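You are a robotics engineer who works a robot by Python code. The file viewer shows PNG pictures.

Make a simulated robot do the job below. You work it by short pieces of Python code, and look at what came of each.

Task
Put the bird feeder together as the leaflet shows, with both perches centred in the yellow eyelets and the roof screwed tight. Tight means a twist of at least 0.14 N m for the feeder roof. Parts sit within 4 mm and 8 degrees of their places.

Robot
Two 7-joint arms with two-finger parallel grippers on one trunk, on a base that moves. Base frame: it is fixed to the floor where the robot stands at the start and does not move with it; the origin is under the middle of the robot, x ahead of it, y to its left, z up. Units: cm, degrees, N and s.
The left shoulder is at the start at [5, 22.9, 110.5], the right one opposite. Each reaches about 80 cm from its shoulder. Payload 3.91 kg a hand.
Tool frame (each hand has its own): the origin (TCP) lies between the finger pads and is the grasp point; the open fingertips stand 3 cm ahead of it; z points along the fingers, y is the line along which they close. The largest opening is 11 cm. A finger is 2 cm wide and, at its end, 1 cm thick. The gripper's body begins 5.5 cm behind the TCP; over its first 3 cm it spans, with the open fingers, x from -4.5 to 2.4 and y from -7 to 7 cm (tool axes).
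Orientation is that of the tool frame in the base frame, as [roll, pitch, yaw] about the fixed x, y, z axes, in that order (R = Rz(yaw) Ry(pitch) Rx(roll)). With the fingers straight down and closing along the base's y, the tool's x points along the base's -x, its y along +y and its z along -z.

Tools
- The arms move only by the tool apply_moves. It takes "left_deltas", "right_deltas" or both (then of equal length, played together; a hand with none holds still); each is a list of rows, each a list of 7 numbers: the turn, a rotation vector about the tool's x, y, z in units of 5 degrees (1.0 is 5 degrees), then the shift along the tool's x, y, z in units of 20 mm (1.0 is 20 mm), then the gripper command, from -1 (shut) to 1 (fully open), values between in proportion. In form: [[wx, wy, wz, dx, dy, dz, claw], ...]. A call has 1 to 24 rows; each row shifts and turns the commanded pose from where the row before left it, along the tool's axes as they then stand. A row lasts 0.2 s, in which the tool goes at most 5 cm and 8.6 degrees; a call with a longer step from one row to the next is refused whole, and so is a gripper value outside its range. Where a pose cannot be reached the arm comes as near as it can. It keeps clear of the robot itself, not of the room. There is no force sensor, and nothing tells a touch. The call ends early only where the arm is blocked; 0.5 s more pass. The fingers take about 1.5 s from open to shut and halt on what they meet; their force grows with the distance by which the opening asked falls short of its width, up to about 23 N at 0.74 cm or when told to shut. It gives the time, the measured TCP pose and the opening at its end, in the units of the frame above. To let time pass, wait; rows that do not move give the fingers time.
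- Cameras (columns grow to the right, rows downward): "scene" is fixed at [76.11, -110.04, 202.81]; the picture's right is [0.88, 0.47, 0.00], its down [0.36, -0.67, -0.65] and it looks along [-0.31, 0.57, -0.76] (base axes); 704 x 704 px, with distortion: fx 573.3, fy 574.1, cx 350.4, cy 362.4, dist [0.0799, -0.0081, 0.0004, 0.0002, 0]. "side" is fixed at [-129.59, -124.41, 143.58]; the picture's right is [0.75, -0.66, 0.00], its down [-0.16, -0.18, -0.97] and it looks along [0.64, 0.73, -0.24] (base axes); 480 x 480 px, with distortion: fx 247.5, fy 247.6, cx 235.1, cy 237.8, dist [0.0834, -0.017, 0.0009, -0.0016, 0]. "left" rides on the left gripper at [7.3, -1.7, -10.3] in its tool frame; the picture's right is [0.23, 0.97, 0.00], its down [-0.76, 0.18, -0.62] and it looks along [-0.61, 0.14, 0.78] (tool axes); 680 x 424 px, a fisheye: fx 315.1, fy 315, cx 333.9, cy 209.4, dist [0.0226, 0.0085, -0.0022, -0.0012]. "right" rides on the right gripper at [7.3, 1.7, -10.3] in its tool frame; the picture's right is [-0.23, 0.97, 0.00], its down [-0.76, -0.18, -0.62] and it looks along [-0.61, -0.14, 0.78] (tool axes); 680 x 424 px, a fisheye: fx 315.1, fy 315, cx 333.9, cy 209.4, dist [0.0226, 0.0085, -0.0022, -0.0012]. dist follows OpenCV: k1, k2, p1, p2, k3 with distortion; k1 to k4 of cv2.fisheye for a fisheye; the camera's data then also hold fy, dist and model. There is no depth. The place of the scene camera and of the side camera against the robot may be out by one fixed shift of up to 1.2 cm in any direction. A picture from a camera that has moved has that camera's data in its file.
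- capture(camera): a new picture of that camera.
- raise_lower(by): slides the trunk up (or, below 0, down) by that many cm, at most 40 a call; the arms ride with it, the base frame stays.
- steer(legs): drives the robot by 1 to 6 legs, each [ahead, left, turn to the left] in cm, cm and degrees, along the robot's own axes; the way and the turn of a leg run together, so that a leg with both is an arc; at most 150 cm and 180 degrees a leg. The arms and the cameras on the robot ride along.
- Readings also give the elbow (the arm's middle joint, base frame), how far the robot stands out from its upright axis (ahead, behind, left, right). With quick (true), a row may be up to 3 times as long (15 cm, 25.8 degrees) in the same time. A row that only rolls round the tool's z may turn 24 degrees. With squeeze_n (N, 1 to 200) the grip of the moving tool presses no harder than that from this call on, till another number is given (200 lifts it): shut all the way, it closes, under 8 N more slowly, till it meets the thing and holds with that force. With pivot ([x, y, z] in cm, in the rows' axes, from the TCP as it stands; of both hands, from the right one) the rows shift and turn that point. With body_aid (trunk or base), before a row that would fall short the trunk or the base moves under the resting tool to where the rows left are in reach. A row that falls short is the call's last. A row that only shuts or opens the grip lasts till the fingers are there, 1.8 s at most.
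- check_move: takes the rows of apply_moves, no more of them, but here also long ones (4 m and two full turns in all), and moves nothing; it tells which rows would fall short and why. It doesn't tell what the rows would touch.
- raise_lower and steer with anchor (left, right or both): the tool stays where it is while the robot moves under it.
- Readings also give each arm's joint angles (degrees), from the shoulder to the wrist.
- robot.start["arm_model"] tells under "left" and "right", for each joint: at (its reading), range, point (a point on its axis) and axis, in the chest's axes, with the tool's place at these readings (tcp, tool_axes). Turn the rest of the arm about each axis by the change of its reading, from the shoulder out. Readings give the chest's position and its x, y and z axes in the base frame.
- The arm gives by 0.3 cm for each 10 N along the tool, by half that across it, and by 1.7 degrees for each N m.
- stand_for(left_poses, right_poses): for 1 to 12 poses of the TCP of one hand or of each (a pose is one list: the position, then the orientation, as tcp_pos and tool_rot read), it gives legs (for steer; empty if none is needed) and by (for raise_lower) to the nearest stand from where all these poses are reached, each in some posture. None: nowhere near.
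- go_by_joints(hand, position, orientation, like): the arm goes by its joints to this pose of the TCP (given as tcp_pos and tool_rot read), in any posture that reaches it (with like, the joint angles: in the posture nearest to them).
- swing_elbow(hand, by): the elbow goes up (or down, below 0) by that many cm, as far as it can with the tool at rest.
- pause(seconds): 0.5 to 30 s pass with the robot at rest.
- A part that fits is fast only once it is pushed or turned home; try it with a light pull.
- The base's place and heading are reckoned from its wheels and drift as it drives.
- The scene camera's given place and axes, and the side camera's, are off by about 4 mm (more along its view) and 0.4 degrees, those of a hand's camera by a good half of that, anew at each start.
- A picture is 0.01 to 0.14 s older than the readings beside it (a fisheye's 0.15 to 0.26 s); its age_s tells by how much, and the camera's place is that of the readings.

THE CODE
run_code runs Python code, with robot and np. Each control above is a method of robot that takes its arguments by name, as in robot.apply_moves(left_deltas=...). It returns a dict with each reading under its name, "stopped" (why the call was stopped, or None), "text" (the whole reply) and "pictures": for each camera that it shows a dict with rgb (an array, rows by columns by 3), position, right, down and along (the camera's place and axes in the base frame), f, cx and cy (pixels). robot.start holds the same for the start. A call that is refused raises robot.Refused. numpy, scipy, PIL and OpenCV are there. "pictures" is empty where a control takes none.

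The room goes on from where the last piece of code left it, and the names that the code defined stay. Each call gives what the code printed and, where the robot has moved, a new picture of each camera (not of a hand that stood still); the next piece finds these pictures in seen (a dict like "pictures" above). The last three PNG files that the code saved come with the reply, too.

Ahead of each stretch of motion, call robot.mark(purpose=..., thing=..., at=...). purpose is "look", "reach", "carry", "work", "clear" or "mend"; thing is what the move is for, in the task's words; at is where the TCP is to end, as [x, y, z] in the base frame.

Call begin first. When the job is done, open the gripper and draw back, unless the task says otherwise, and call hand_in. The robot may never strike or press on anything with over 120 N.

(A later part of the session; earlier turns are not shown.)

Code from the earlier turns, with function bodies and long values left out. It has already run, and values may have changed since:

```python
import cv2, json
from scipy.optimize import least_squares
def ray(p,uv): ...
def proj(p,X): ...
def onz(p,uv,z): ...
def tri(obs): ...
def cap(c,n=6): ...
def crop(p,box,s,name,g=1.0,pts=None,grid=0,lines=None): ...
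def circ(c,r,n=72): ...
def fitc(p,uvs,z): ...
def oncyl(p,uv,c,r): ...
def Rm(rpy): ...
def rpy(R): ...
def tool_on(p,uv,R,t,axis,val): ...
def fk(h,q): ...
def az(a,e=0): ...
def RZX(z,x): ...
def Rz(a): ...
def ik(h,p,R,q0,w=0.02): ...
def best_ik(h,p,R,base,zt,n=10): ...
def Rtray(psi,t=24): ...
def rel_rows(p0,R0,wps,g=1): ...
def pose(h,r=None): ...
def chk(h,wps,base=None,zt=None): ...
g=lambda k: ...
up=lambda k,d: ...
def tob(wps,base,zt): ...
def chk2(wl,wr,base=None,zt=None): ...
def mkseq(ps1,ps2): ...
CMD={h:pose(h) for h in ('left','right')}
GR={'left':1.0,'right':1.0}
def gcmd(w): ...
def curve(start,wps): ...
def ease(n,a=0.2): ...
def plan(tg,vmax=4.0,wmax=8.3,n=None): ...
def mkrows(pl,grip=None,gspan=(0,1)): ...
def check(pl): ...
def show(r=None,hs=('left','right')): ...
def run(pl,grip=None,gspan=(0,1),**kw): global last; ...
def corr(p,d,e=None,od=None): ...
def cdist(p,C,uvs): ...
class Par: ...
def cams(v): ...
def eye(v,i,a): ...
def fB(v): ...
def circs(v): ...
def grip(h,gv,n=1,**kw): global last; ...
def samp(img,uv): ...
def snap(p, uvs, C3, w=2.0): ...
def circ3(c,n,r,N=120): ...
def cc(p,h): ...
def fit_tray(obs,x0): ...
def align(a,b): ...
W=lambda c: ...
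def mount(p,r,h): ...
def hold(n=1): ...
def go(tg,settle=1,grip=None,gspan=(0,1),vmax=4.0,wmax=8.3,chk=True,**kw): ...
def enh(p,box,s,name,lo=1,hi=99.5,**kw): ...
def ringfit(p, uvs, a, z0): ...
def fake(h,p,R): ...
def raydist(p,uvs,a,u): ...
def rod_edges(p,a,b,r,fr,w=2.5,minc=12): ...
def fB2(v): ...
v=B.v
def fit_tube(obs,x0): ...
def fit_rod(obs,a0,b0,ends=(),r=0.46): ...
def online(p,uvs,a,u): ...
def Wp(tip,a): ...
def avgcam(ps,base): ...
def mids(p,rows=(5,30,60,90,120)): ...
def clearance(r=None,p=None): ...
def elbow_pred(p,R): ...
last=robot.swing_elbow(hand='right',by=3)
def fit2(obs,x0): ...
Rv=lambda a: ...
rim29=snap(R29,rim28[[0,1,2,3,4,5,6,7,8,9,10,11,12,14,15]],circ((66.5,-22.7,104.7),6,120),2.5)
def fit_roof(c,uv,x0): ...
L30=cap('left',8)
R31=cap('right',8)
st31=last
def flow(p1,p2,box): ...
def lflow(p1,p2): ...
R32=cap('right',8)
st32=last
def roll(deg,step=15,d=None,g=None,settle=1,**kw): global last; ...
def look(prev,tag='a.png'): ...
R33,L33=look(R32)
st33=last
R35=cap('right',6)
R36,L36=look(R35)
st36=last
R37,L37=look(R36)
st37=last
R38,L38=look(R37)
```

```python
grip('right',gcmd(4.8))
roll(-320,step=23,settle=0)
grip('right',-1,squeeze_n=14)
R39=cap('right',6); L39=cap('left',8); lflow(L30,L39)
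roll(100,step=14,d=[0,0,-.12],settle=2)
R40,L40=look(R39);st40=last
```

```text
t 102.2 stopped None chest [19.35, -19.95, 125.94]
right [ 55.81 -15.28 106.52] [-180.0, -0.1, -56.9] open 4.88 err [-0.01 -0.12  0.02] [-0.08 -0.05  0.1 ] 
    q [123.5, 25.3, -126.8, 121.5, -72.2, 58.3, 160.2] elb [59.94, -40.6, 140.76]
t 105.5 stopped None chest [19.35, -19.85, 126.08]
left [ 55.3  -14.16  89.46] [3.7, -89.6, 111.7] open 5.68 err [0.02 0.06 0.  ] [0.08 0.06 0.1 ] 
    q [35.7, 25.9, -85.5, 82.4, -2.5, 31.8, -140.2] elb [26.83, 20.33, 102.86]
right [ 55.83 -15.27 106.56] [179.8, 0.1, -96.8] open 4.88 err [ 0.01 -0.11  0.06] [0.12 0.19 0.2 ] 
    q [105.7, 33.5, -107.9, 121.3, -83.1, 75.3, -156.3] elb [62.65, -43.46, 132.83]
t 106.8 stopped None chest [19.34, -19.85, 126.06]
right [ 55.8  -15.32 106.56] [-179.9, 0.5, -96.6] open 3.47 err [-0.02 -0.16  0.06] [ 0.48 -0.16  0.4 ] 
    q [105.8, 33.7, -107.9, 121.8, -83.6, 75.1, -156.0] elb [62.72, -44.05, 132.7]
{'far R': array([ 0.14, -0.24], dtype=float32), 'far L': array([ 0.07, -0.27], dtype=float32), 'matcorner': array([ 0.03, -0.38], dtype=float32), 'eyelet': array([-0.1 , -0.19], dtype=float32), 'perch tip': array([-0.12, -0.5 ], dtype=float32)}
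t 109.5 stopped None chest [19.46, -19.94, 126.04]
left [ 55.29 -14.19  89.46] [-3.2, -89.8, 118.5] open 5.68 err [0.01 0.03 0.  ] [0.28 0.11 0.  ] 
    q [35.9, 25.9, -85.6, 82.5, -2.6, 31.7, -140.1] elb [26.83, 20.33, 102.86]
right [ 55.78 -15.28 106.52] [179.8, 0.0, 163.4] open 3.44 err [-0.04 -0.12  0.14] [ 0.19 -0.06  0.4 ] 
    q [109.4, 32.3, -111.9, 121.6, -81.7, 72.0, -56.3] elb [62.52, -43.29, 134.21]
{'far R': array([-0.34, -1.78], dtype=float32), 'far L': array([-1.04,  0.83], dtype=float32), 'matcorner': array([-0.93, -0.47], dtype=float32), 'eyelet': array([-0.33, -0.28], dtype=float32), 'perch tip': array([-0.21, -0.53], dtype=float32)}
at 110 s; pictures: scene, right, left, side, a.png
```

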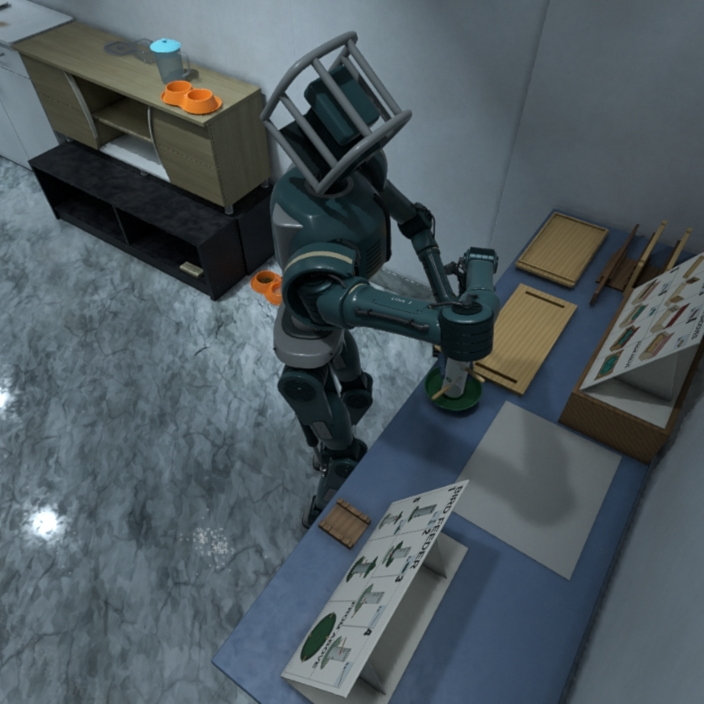

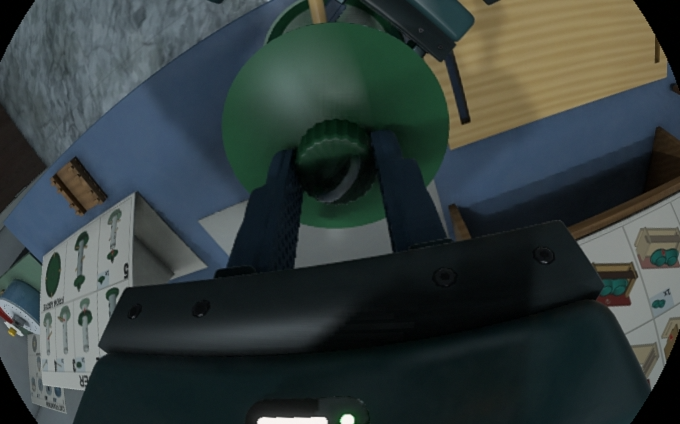

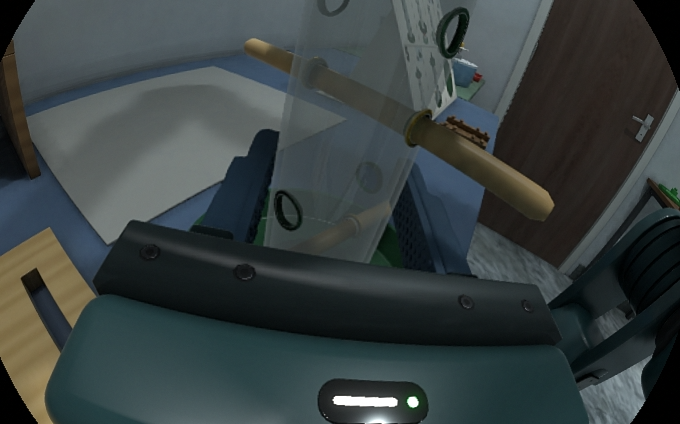

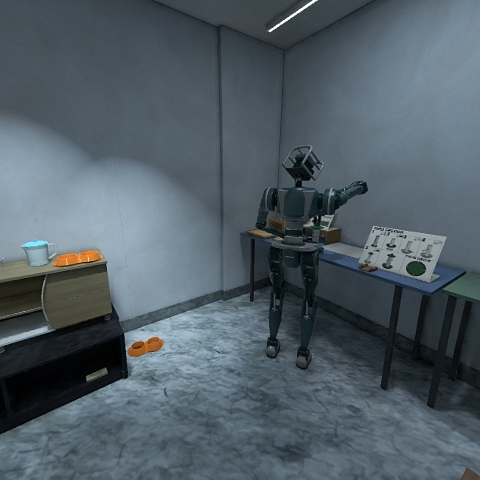

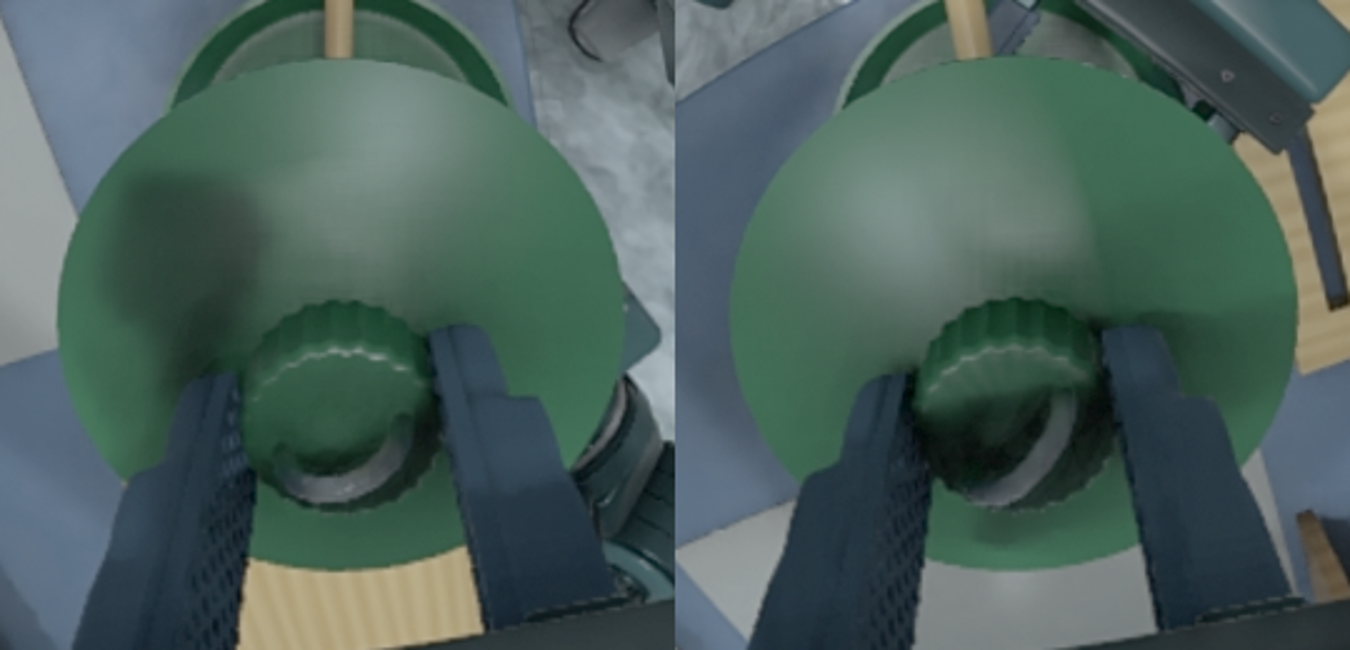

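```python
def cam_motion(p1,p2,h,mask,floor_far=200.):
    g1=cv2.cvtColor(p1['rgb'],cv2.COLOR_RGB2GRAY);g2=cv2.cvtColor(p2['rgb'],cv2.COLOR_RGB2GRAY)
    q=cv2.goodFeaturesToTrack(g1,200,.01,7,mask=mask,blockSize=7)
    q2,ok,_=cv2.calcOpticalFlowPyrLK(g1,g2,q,None,winSize=(15,15),maxLevel=2,criteria=(3,50,.001))
    q=q[ok[:,0]==1,0];q2=q2[ok[:,0]==1,0]; c=cc(p1,h); d=ray(c,q)
    X=onz(c,q,80.3); ont=(d[:,2]<0)&(X[:,0]>47+.104*(X[:,1]+15))&(X[:,0]<106)&(X[:,1]>-96)&(X[:,1]<80)
    X[~ont]=c['position']+d[~ont]*floor_far
    f=lambda e:np.r_[(proj(corr(c,np.zeros(6),e),X)-q2).ravel(),e[:3]*1.0]
    r=least_squares(f,np.zeros(6),loss='soft_l1',f_scale=.15); print(len(q),'shift',np.round(r.x[:3],2),'rot',np.round(r.x[3:],2),'mad',np.round(np.median(np.abs(r.fun)),2)); return r.x
mL=np.zeros((424,680),np.uint8); mL[5:235,8:190]=255; mL[55:110,190:235]=255; mL[5:270,570:660]=255; mL[5:120,480:570]=255
for nm,pp in [('39',L39),('38',L38),('37',L37),('36',L36),('40',L40)]: print(nm,end=' '); cam_motion(L30,pp,'L',mL)
def loopang(p):
    pass
crop(R40,(285,110,390,215),8,'a.png',2.0,grid=10); crop(R39,(285,110,390,215),8,'b.png',2.0,grid=10)
```

```text
39 64 shift [ 0.02 -0.02 -0.04] rot [-0.01 -0.02 -0.01] mad 0.2
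38 64 shift [-0.02 -0.   -0.01] rot [-0.03 -0.03  0.  ] mad 0.17
37 64 shift [ 0.04  0.01 -0.13] rot [-0.1  -0.22 -0.06] mad 0.52
36 64 shift [ 0.04 -0.04 -0.05] rot [ 0.05 -0.02  0.  ] mad 0.26
40 64 shift [ 0.13  0.01 -0.24] rot [-0.15 -0.25 -0.22] mad 0.52
at 110 s; pictures: a.png, b.png
```

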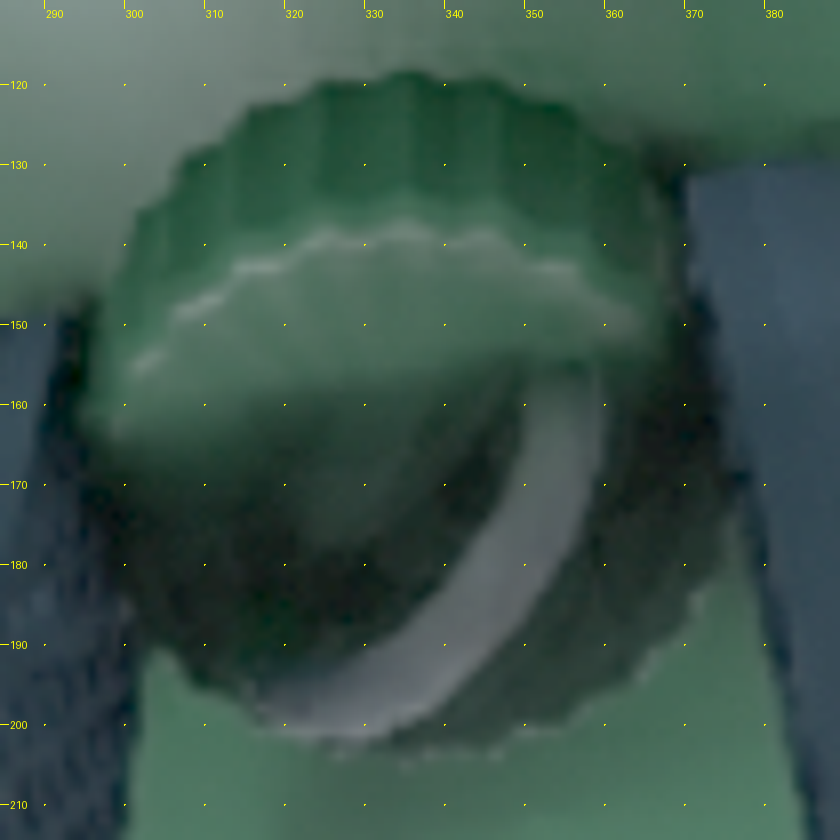

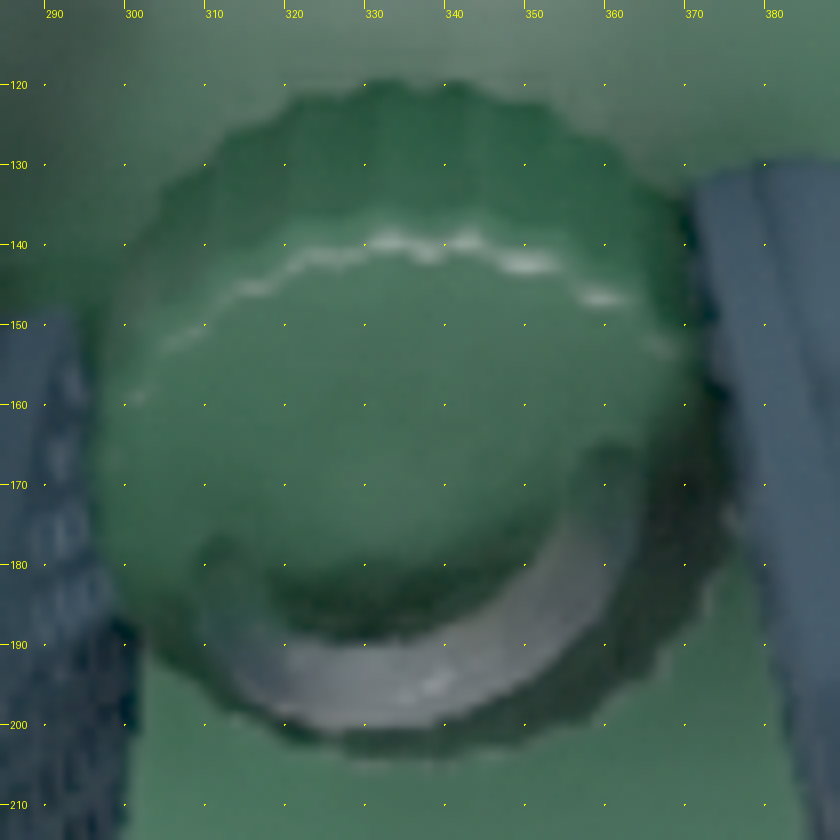

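```python
roll(30,step=7.5,settle=0,squeeze_n=22)
R41=cap('right',8);L41=cap('left',8);st41=last
cam_motion(L30,L41,'L',mL); lflow(L30,L41)
def loop_az(p,feet,z):
    X=onz(cc(p,'R'),feet,z); d=X[1]-X[0]; return round(np.degrees(np.arctan2(d[1],d[0])),1)
crop(R41,(285,110,390,215),8,'a.png',2.0,grid=10)
```

```text
t 110.7 stopped None chest [19.46, -19.95, 126.08]
left [ 55.28 -14.18  89.47] [3.5, -89.7, 111.3] open 5.5 err [0.   0.04 0.01] [ 0.18  0.09 -0.5 ] 
    q [36.1, 25.8, -85.9, 82.2, -2.7, 32.3, -139.9] elb [26.98, 20.42, 102.86]
right [ 55.78 -15.31 106.53] [179.7, 0.2, 133.6] open 3.41 err [-0.04 -0.15  0.15] [ 0.06 -0.36  0.6 ] 
    q [110.6, 31.8, -113.2, 121.7, -81.2, 71.0, -26.7] elb [62.02, -43.32, 135.22]
64 shift [ 0.16  0.17 -0.51] rot [-0.65 -0.55 -0.59] mad 0.74
{'far R': array([-2.74, -2.18], dtype=float32), 'far L': array([-2.43,  1.41], dtype=float32), 'matcorner': array([-2.64, -0.06], dtype=float32), 'eyelet': array([-10.39,  -0.82], dtype=float32), 'perch tip': None}
at 111 s; pictures: scene, right, left, side, a.png
```

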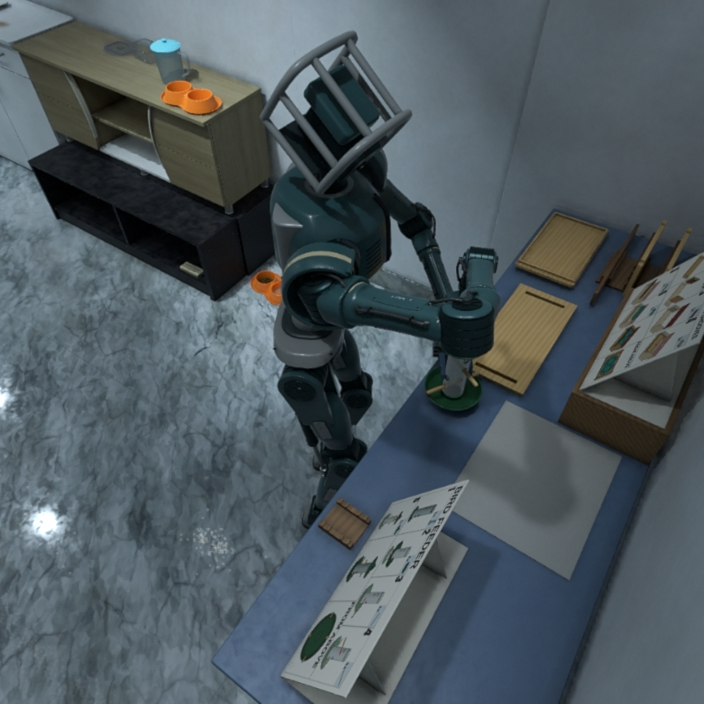

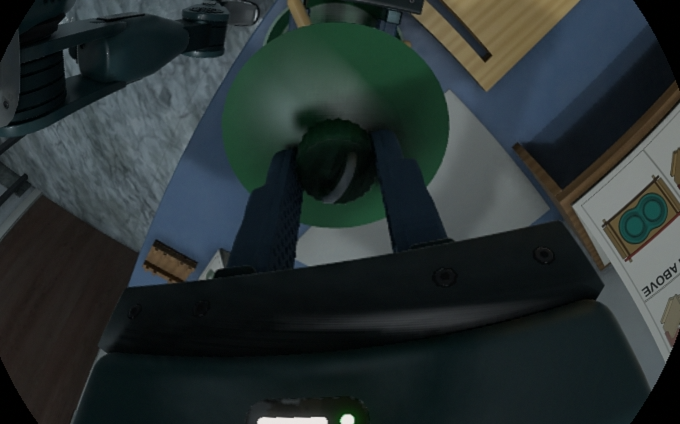

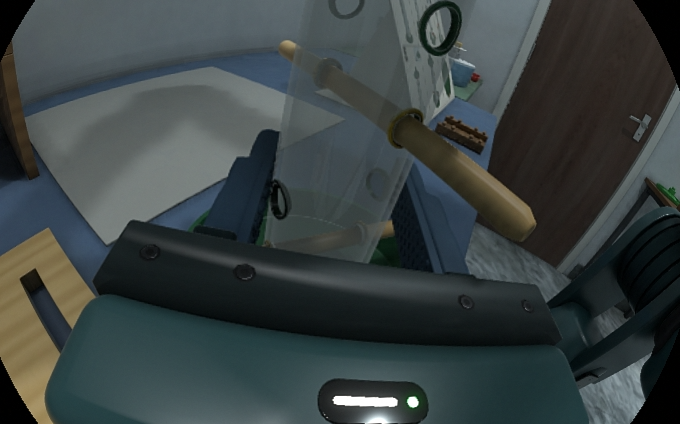

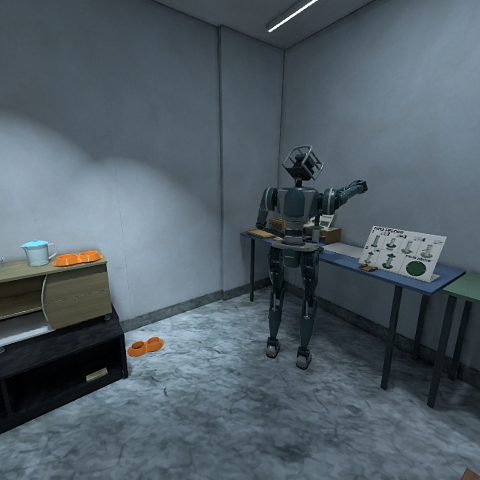

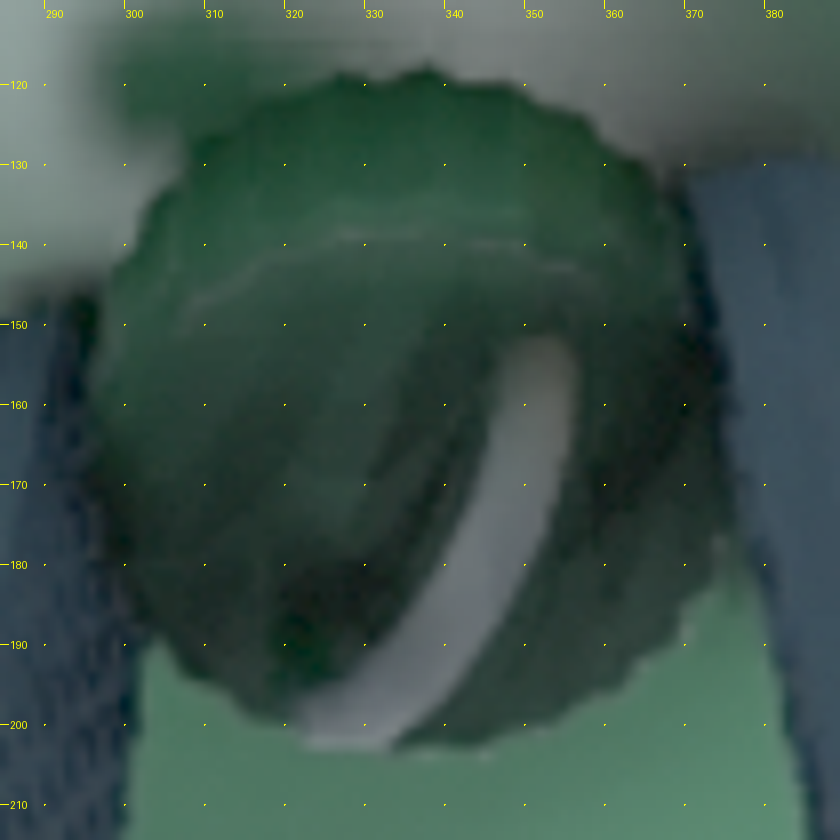

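```python
p0,R0_=CMD['right']
robot.mark(purpose='clear',thing='feeder roof',at=[58.0,-21.0,118.0])
grip('right',gcmd(6),squeeze_n=200)
R42=cap('right',6);L42=cap('left',8); show(); cam_motion(L41,L42,'L',mL)
mR=np.zeros((424,680),np.uint8); mR[5:260,20:200]=255; mR[5:215,470:660]=255
cam_motion(R41,R42,'R',mR,floor_far=110.)
go({'right':[(p0+[0,0,5],R0_),(np.array([58,-21,118.]),R0_)]},grip={'right':1},vmax=3,settle=1)
L43=cap('left',8); sc43=cap('scene',8)
crop(sc43,(410,310,510,425),9,'a.png',1.5,grid=10)
crop(L43,(230,0,570,280),4,'b.png',1.5,grid=10)
```

```text
t 111.4 stopped None chest [19.47, -19.96, 126.08]
right [ 55.78 -15.41 106.3 ] [179.9, 0.2, 133.3] open 6.01 err [-0.04 -0.25 -0.08] [-0.08 -0.21  0.3 ] 
    q [110.5, 31.7, -113.3, 121.6, -81.3, 70.9, -26.1] elb [61.97, -43.45, 135.23]
t 111.4 stopped None chest [19.47, -19.96, 126.08]
left [ 55.29 -14.19  89.47] [2.7, -89.7, 112.7] open 5.5 err [0.01 0.03 0.01] [0.18 0.09 0.1 ] 
    q [35.7, 25.9, -85.5, 82.5, -2.5, 31.7, -140.2] elb [26.88, 20.31, 102.81]
right [ 55.78 -15.41 106.3 ] [179.9, 0.2, 133.3] open 6.01 err [-0.04 -0.25 -0.08] [-0.08 -0.21  0.3 ] 
    q [110.5, 31.7, -113.3, 121.6, -81.3, 70.9, -26.1] elb [61.97, -43.45, 135.23]
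68 shift [-0.17 -0.16  0.37] rot [0.55 0.33 0.46] mad 0.6
199 shift [ 0.2   0.31 -0.07] rot [-0.11 -0.08 -2.63] mad 0.2
t 113.3 stopped None chest [19.41, -19.88, 125.91]
right [ 57.98 -21.3  118.05] [179.7, 0.0, 133.3] open 10.99 err [-0.02 -0.3   0.05] [ 0.21 -0.22  0.3 ] 
    q [123.0, 46.2, -104.5, 122.2, -65.9, 86.5, -38.6] elb [58.18, -51.56, 137.92]
at 113 s; pictures: scene, right, left, side, a.png, b.png
```

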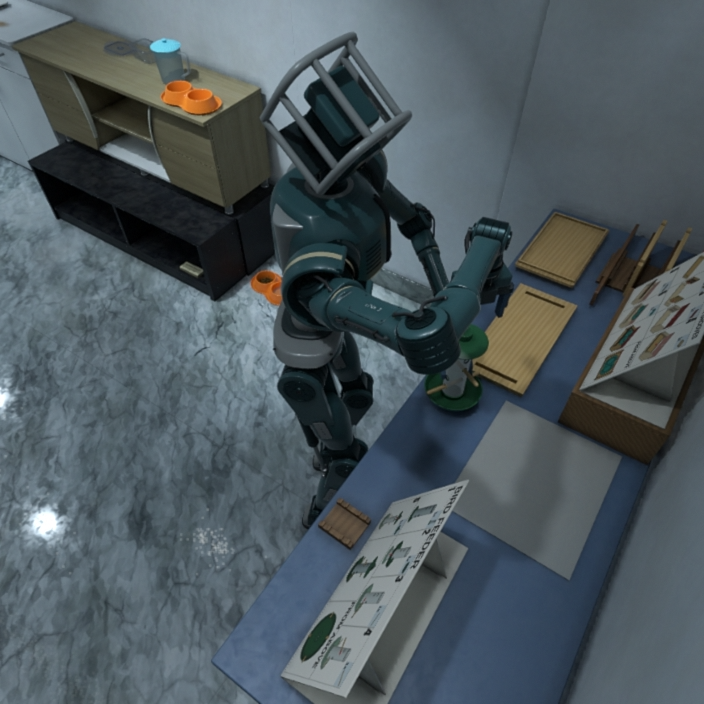

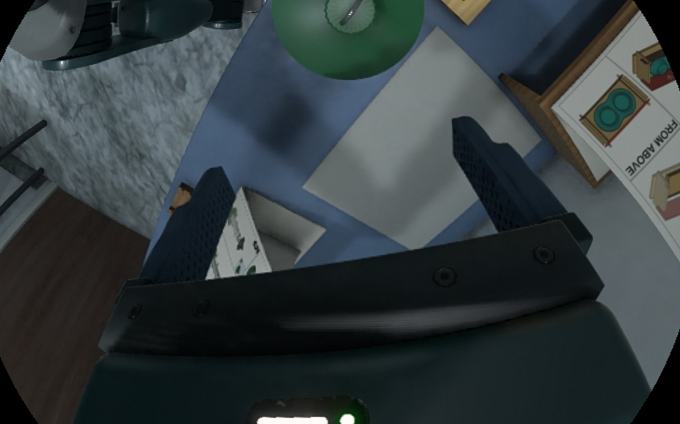

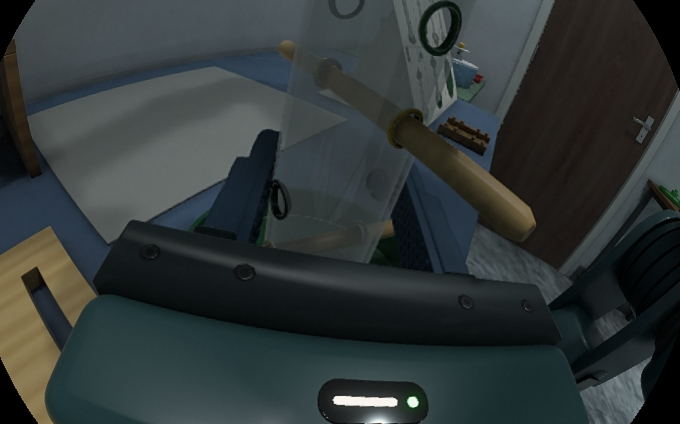

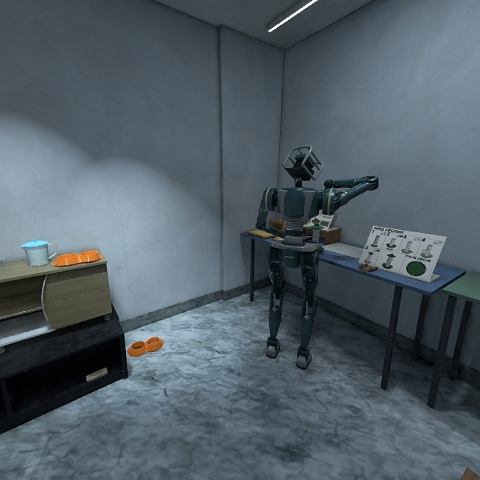

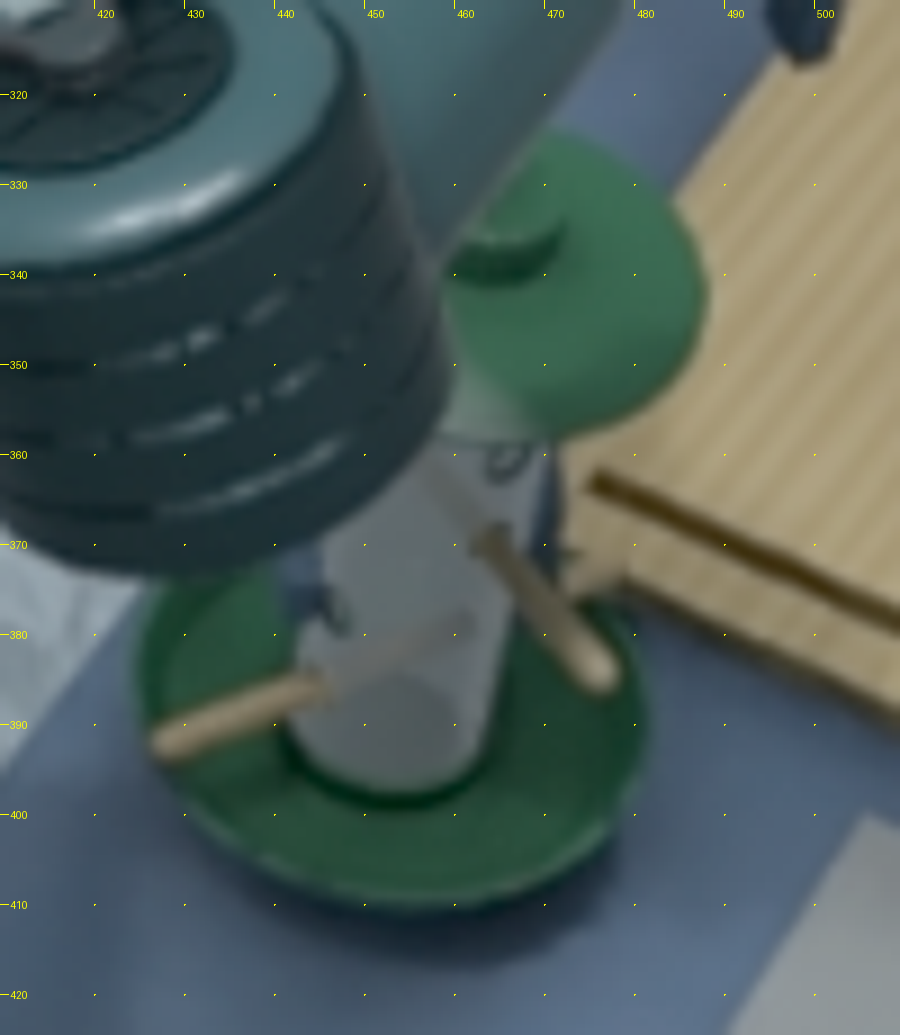

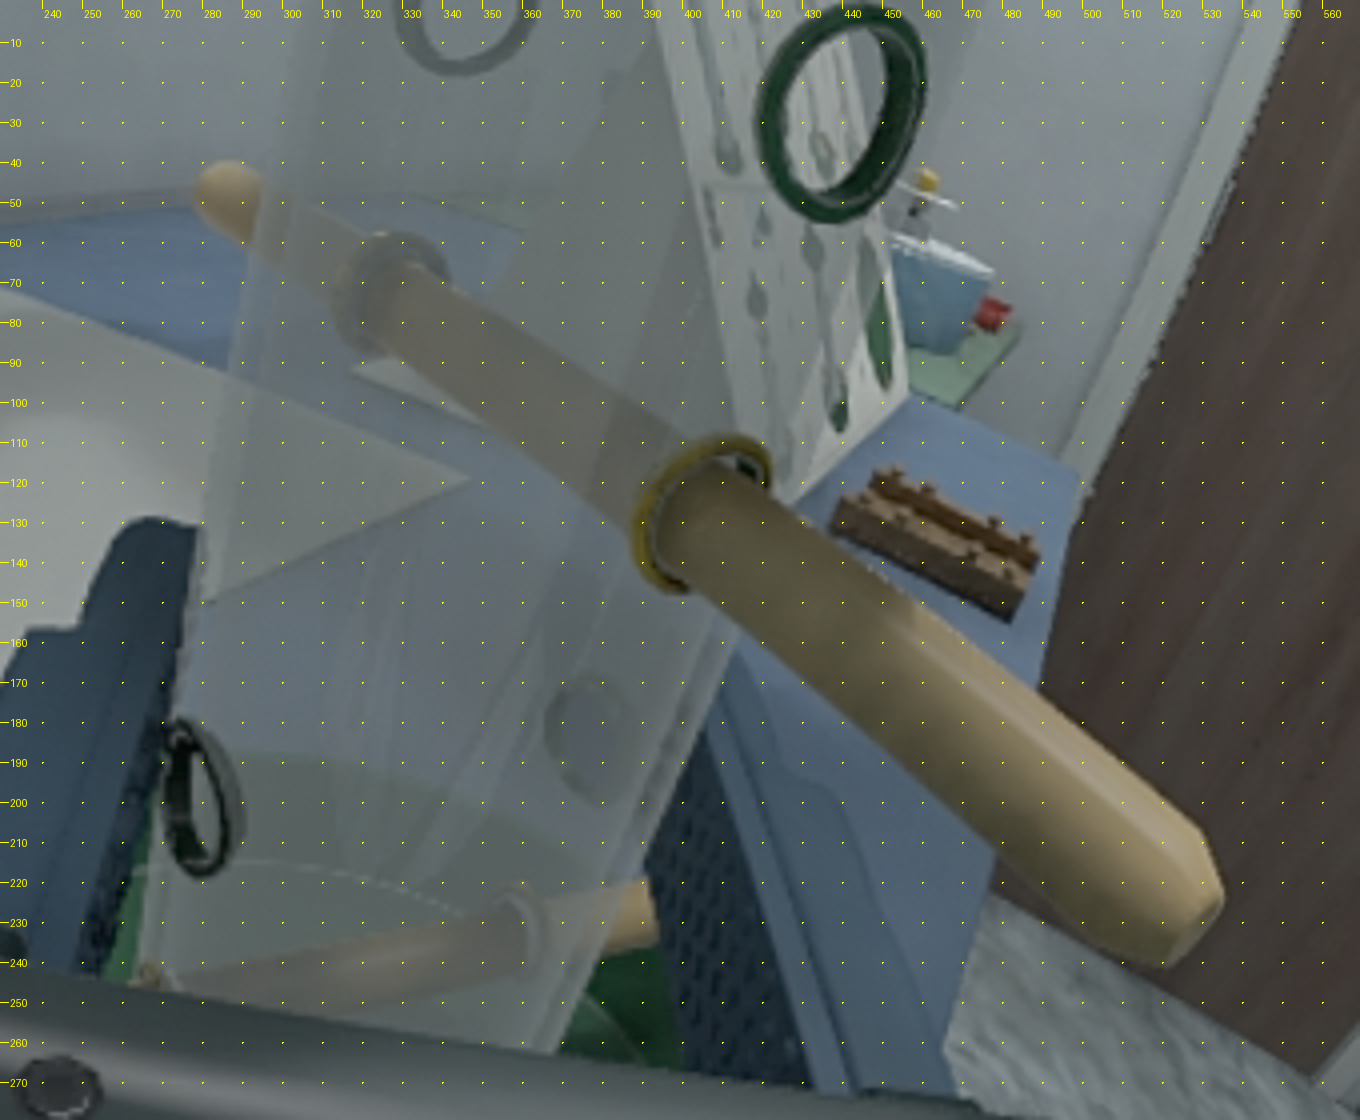

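```python
print(CMD['left'], GR)
print(pose('left'))
```

```text
(array([ 55.28, -14.22,  89.46]), array([[-3.57720791e-03, -9.04082849e-01,  4.27342258e-01],
       [ 7.95964857e-03, -4.27357197e-01, -9.04047825e-01],
       [ 9.99961923e-01,  1.67527163e-04,  8.72492730e-03]])) {'left': -1.0, 'right': 1.0}
(array([ 55.29, -14.18,  89.47]), array([[-2.23763032e-03, -9.03335303e-01,  4.28929275e-01],
       [ 4.73374353e-03, -4.28935112e-01, -9.03322900e-01],
       [ 9.99986292e-01,  9.13847620e-06,  5.23595586e-03]]))
at 113 s; pictures: none, as the robot has not moved
```

```python
p0,R0=CMD['left']
ax=np.array([55.9,-15.4,0])
p1=p0+10*az(115); p2=ax+17*az(115)+np.array([0,0,95.5])
print(p1,p2)
robot.mark(purpose='clear',thing='feeder tube',at=[float(v) for v in np.round(p2,1)])
grip('left',gcmd(8.5))
print(go({'left':[(p0+5*az(115),R0),(p1,R0),(p2,R0)]},grip={'left':1},gspan=(0.5,1),settle=2,vmax=3.0))
```

```text
[51.05381738 -5.15692213 89.46      ] [4.87154896e+01 7.23237962e-03 9.55000000e+01]
t 114.1 stopped None chest [19.41, -19.88, 125.91]
left [ 55.29 -14.17  89.47] [1.4, -89.6, 114.0] open 8.49 err [0.01 0.05 0.01] [0.09 0.04 0.1 ] 
    q [35.9, 26.1, -85.5, 82.9, -2.5, 31.4, -140.1] elb [26.56, 20.32, 102.74]
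t 116.5 stopped None chest [19.39, -20.04, 126.06]
left [48.7  -0.1  95.67] [-24.9, -89.9, 140.1] open 10.99 err [-0.02 -0.11  0.17] [ 0.39  0.13 -0.1 ] 
    q [39.1, 54.0, -84.4, 100.9, -1.4, 41.2, -135.5] elb [18.0, 30.04, 110.74]
True
at 117 s; pictures: scene, left, side
```

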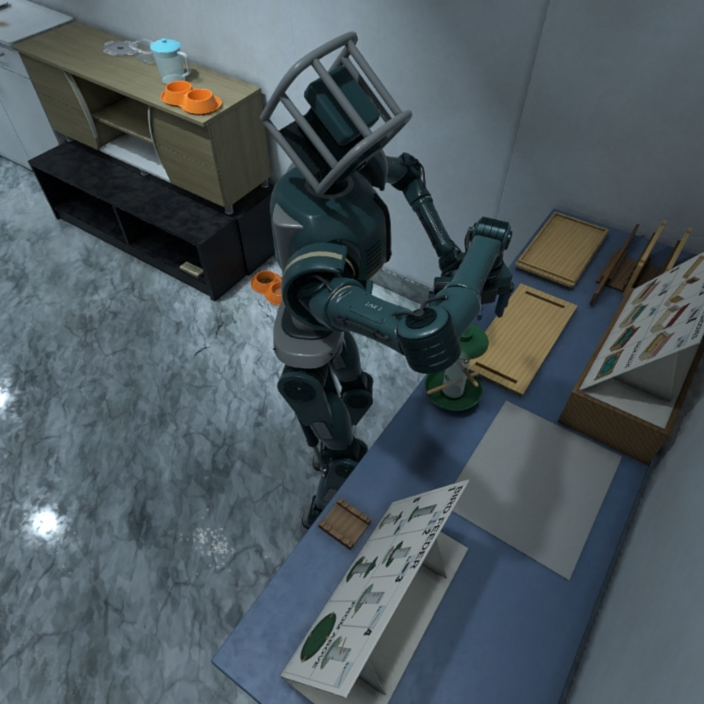

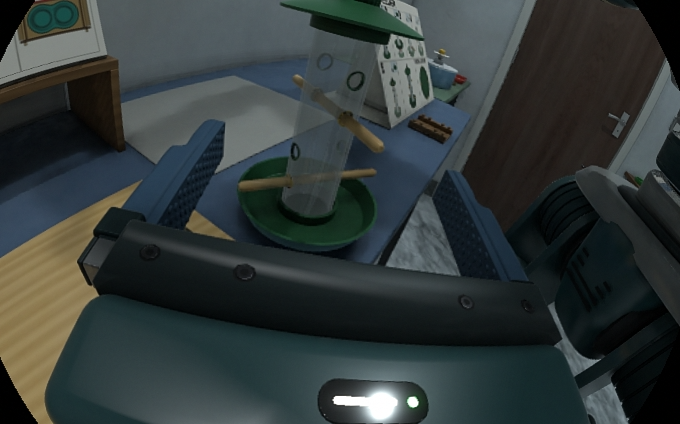

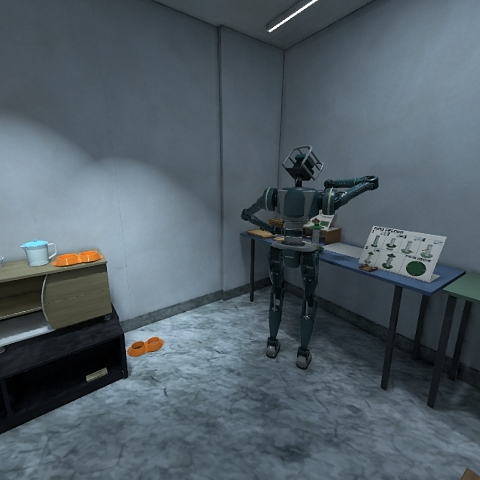

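```python
pLf=cap('left',10); pRf=cap('right',10); pSf=cap('scene',10)
crop(pLf,(220,0,440,260),4,'f_left.png')
crop(pSf,(410,310,510,430),8,'f_scene.png')
from PIL import Image
Image.fromarray(pRf['rgb']).resize((1360,848),Image.LANCZOS).save('f_right.png')
```

```text
at 117 s; pictures: f_left.png, f_scene.png, f_right.png
```

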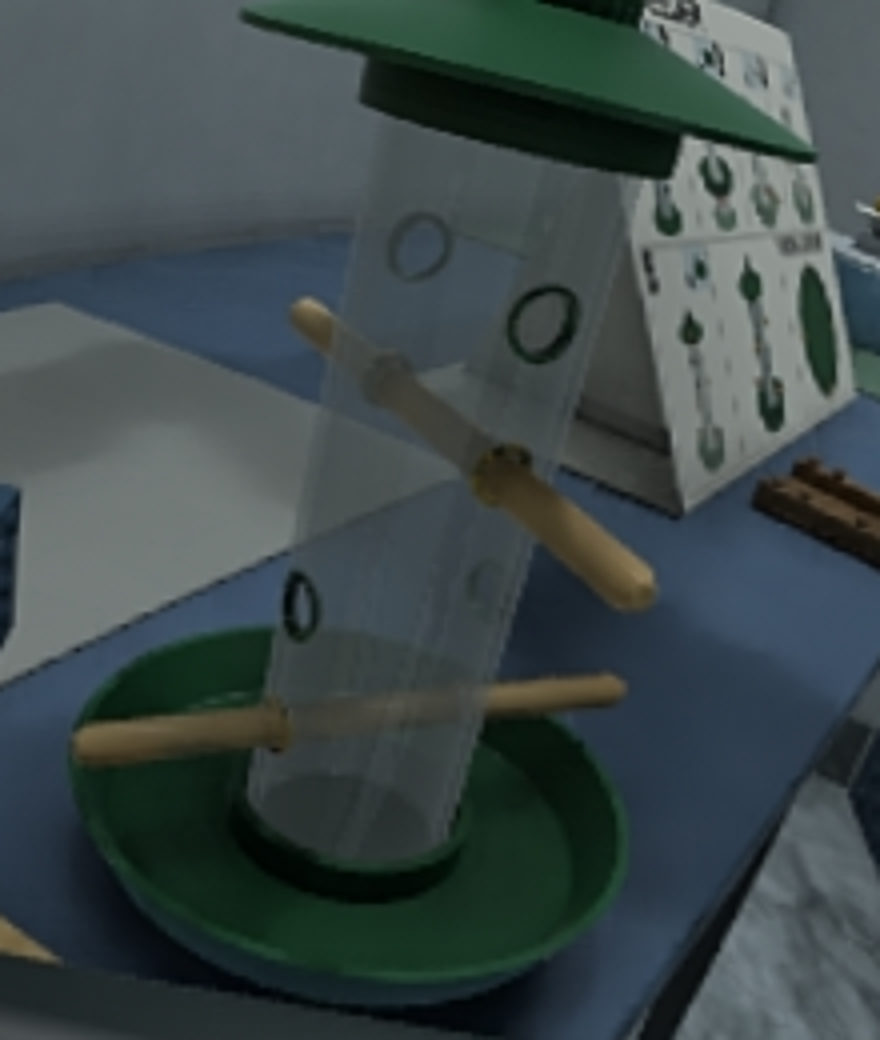

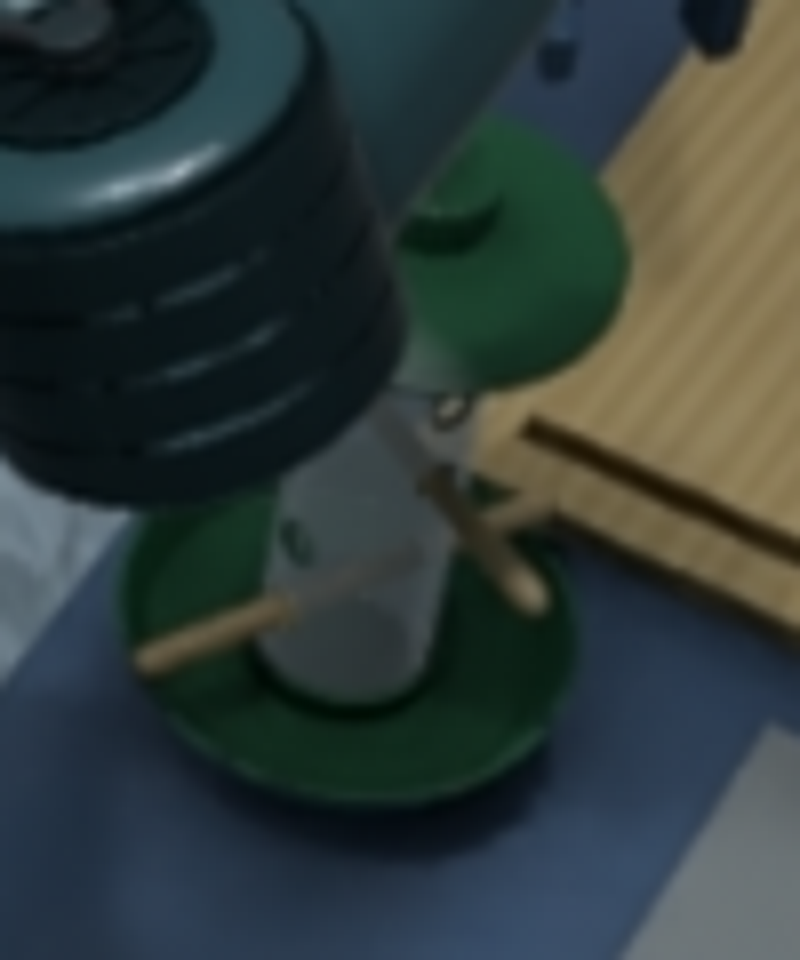

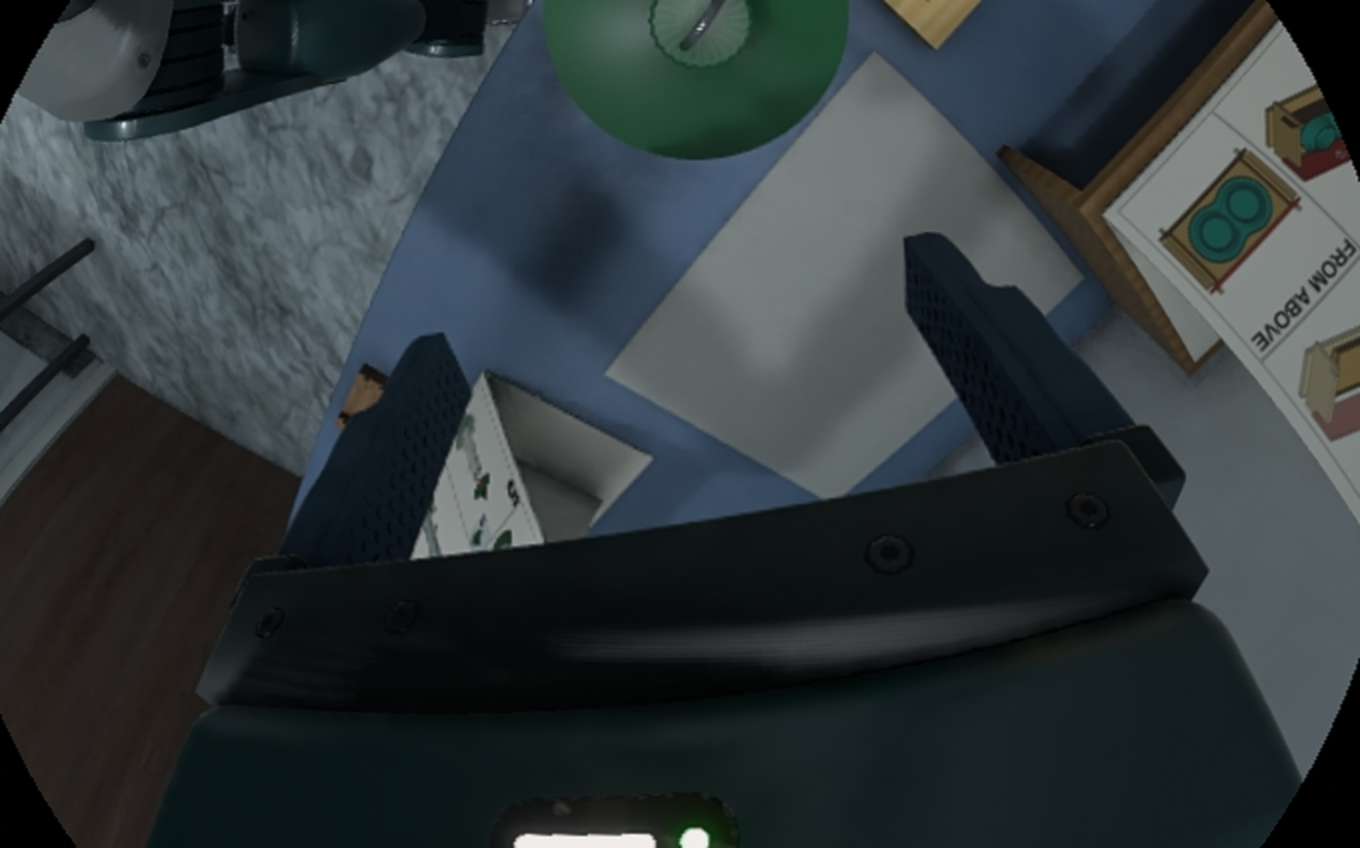

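```python
c=cc(pLf,'L')
U=lambda X,Y:np.array([220+X/4-.5,Y/4-.5])
obs=[(c,3,90,U(543,324)),(c,3,270,U(419,246)),(c,2,90,U(502,476)),(c,2,270,U(385,380)),(c,1,0,U(300,606)),(c,1,180,U(485,583)),(c,0,0,U(280,727))]
x=fit_tube(obs,[55.9,-15.4,55,0,2.65])
ez=v['ez']; print(ez)
a=np.array([x[0],x[1],ez[2]+x[3]-0.05]); 
print('upper',online(c,[U(640,590),U(300,308)],a,az(x[2]+90)))
b=np.array([x[0],x[1],ez[0]+x[3]-0.05])
print('lower',online(c,[U(77,746),U(625,687)],b,az(x[2])))
pts=np.vstack([proj(c,[a+s*az(x[2]+90) for s in (-8,-7.5,-2.8,0,2.8,7.5,8)]),proj(c,[b+s*az(x[2]) for s in (-8,-7.5,-2.8,0,2.8,7.5,8)])])
crop(pLf,(280,60,400,165),8,'f_up.png',g=1.4,pts=pts)
crop(pLf,(228,145,388,210),8,'f_lo.png',g=1.4,pts=pts)
```

```text
tube [ 5.593e+01 -1.560e+01  5.669e+01  5.000e-02  2.650e+00] [ 0.1 -0.2 -1.1  0.4  0.2 -1.  -0.1  0.1  0.3 -0.   0.5  1.6 -0.1 -0.7
 -0. ]
[85.55707896 88.94193042 93.54669867 96.92644773]
upper [ 7.52235811 -7.82524423]
lower [ 7.859328   -8.62135226]
at 117 s; pictures: f_up.png, f_lo.png
```

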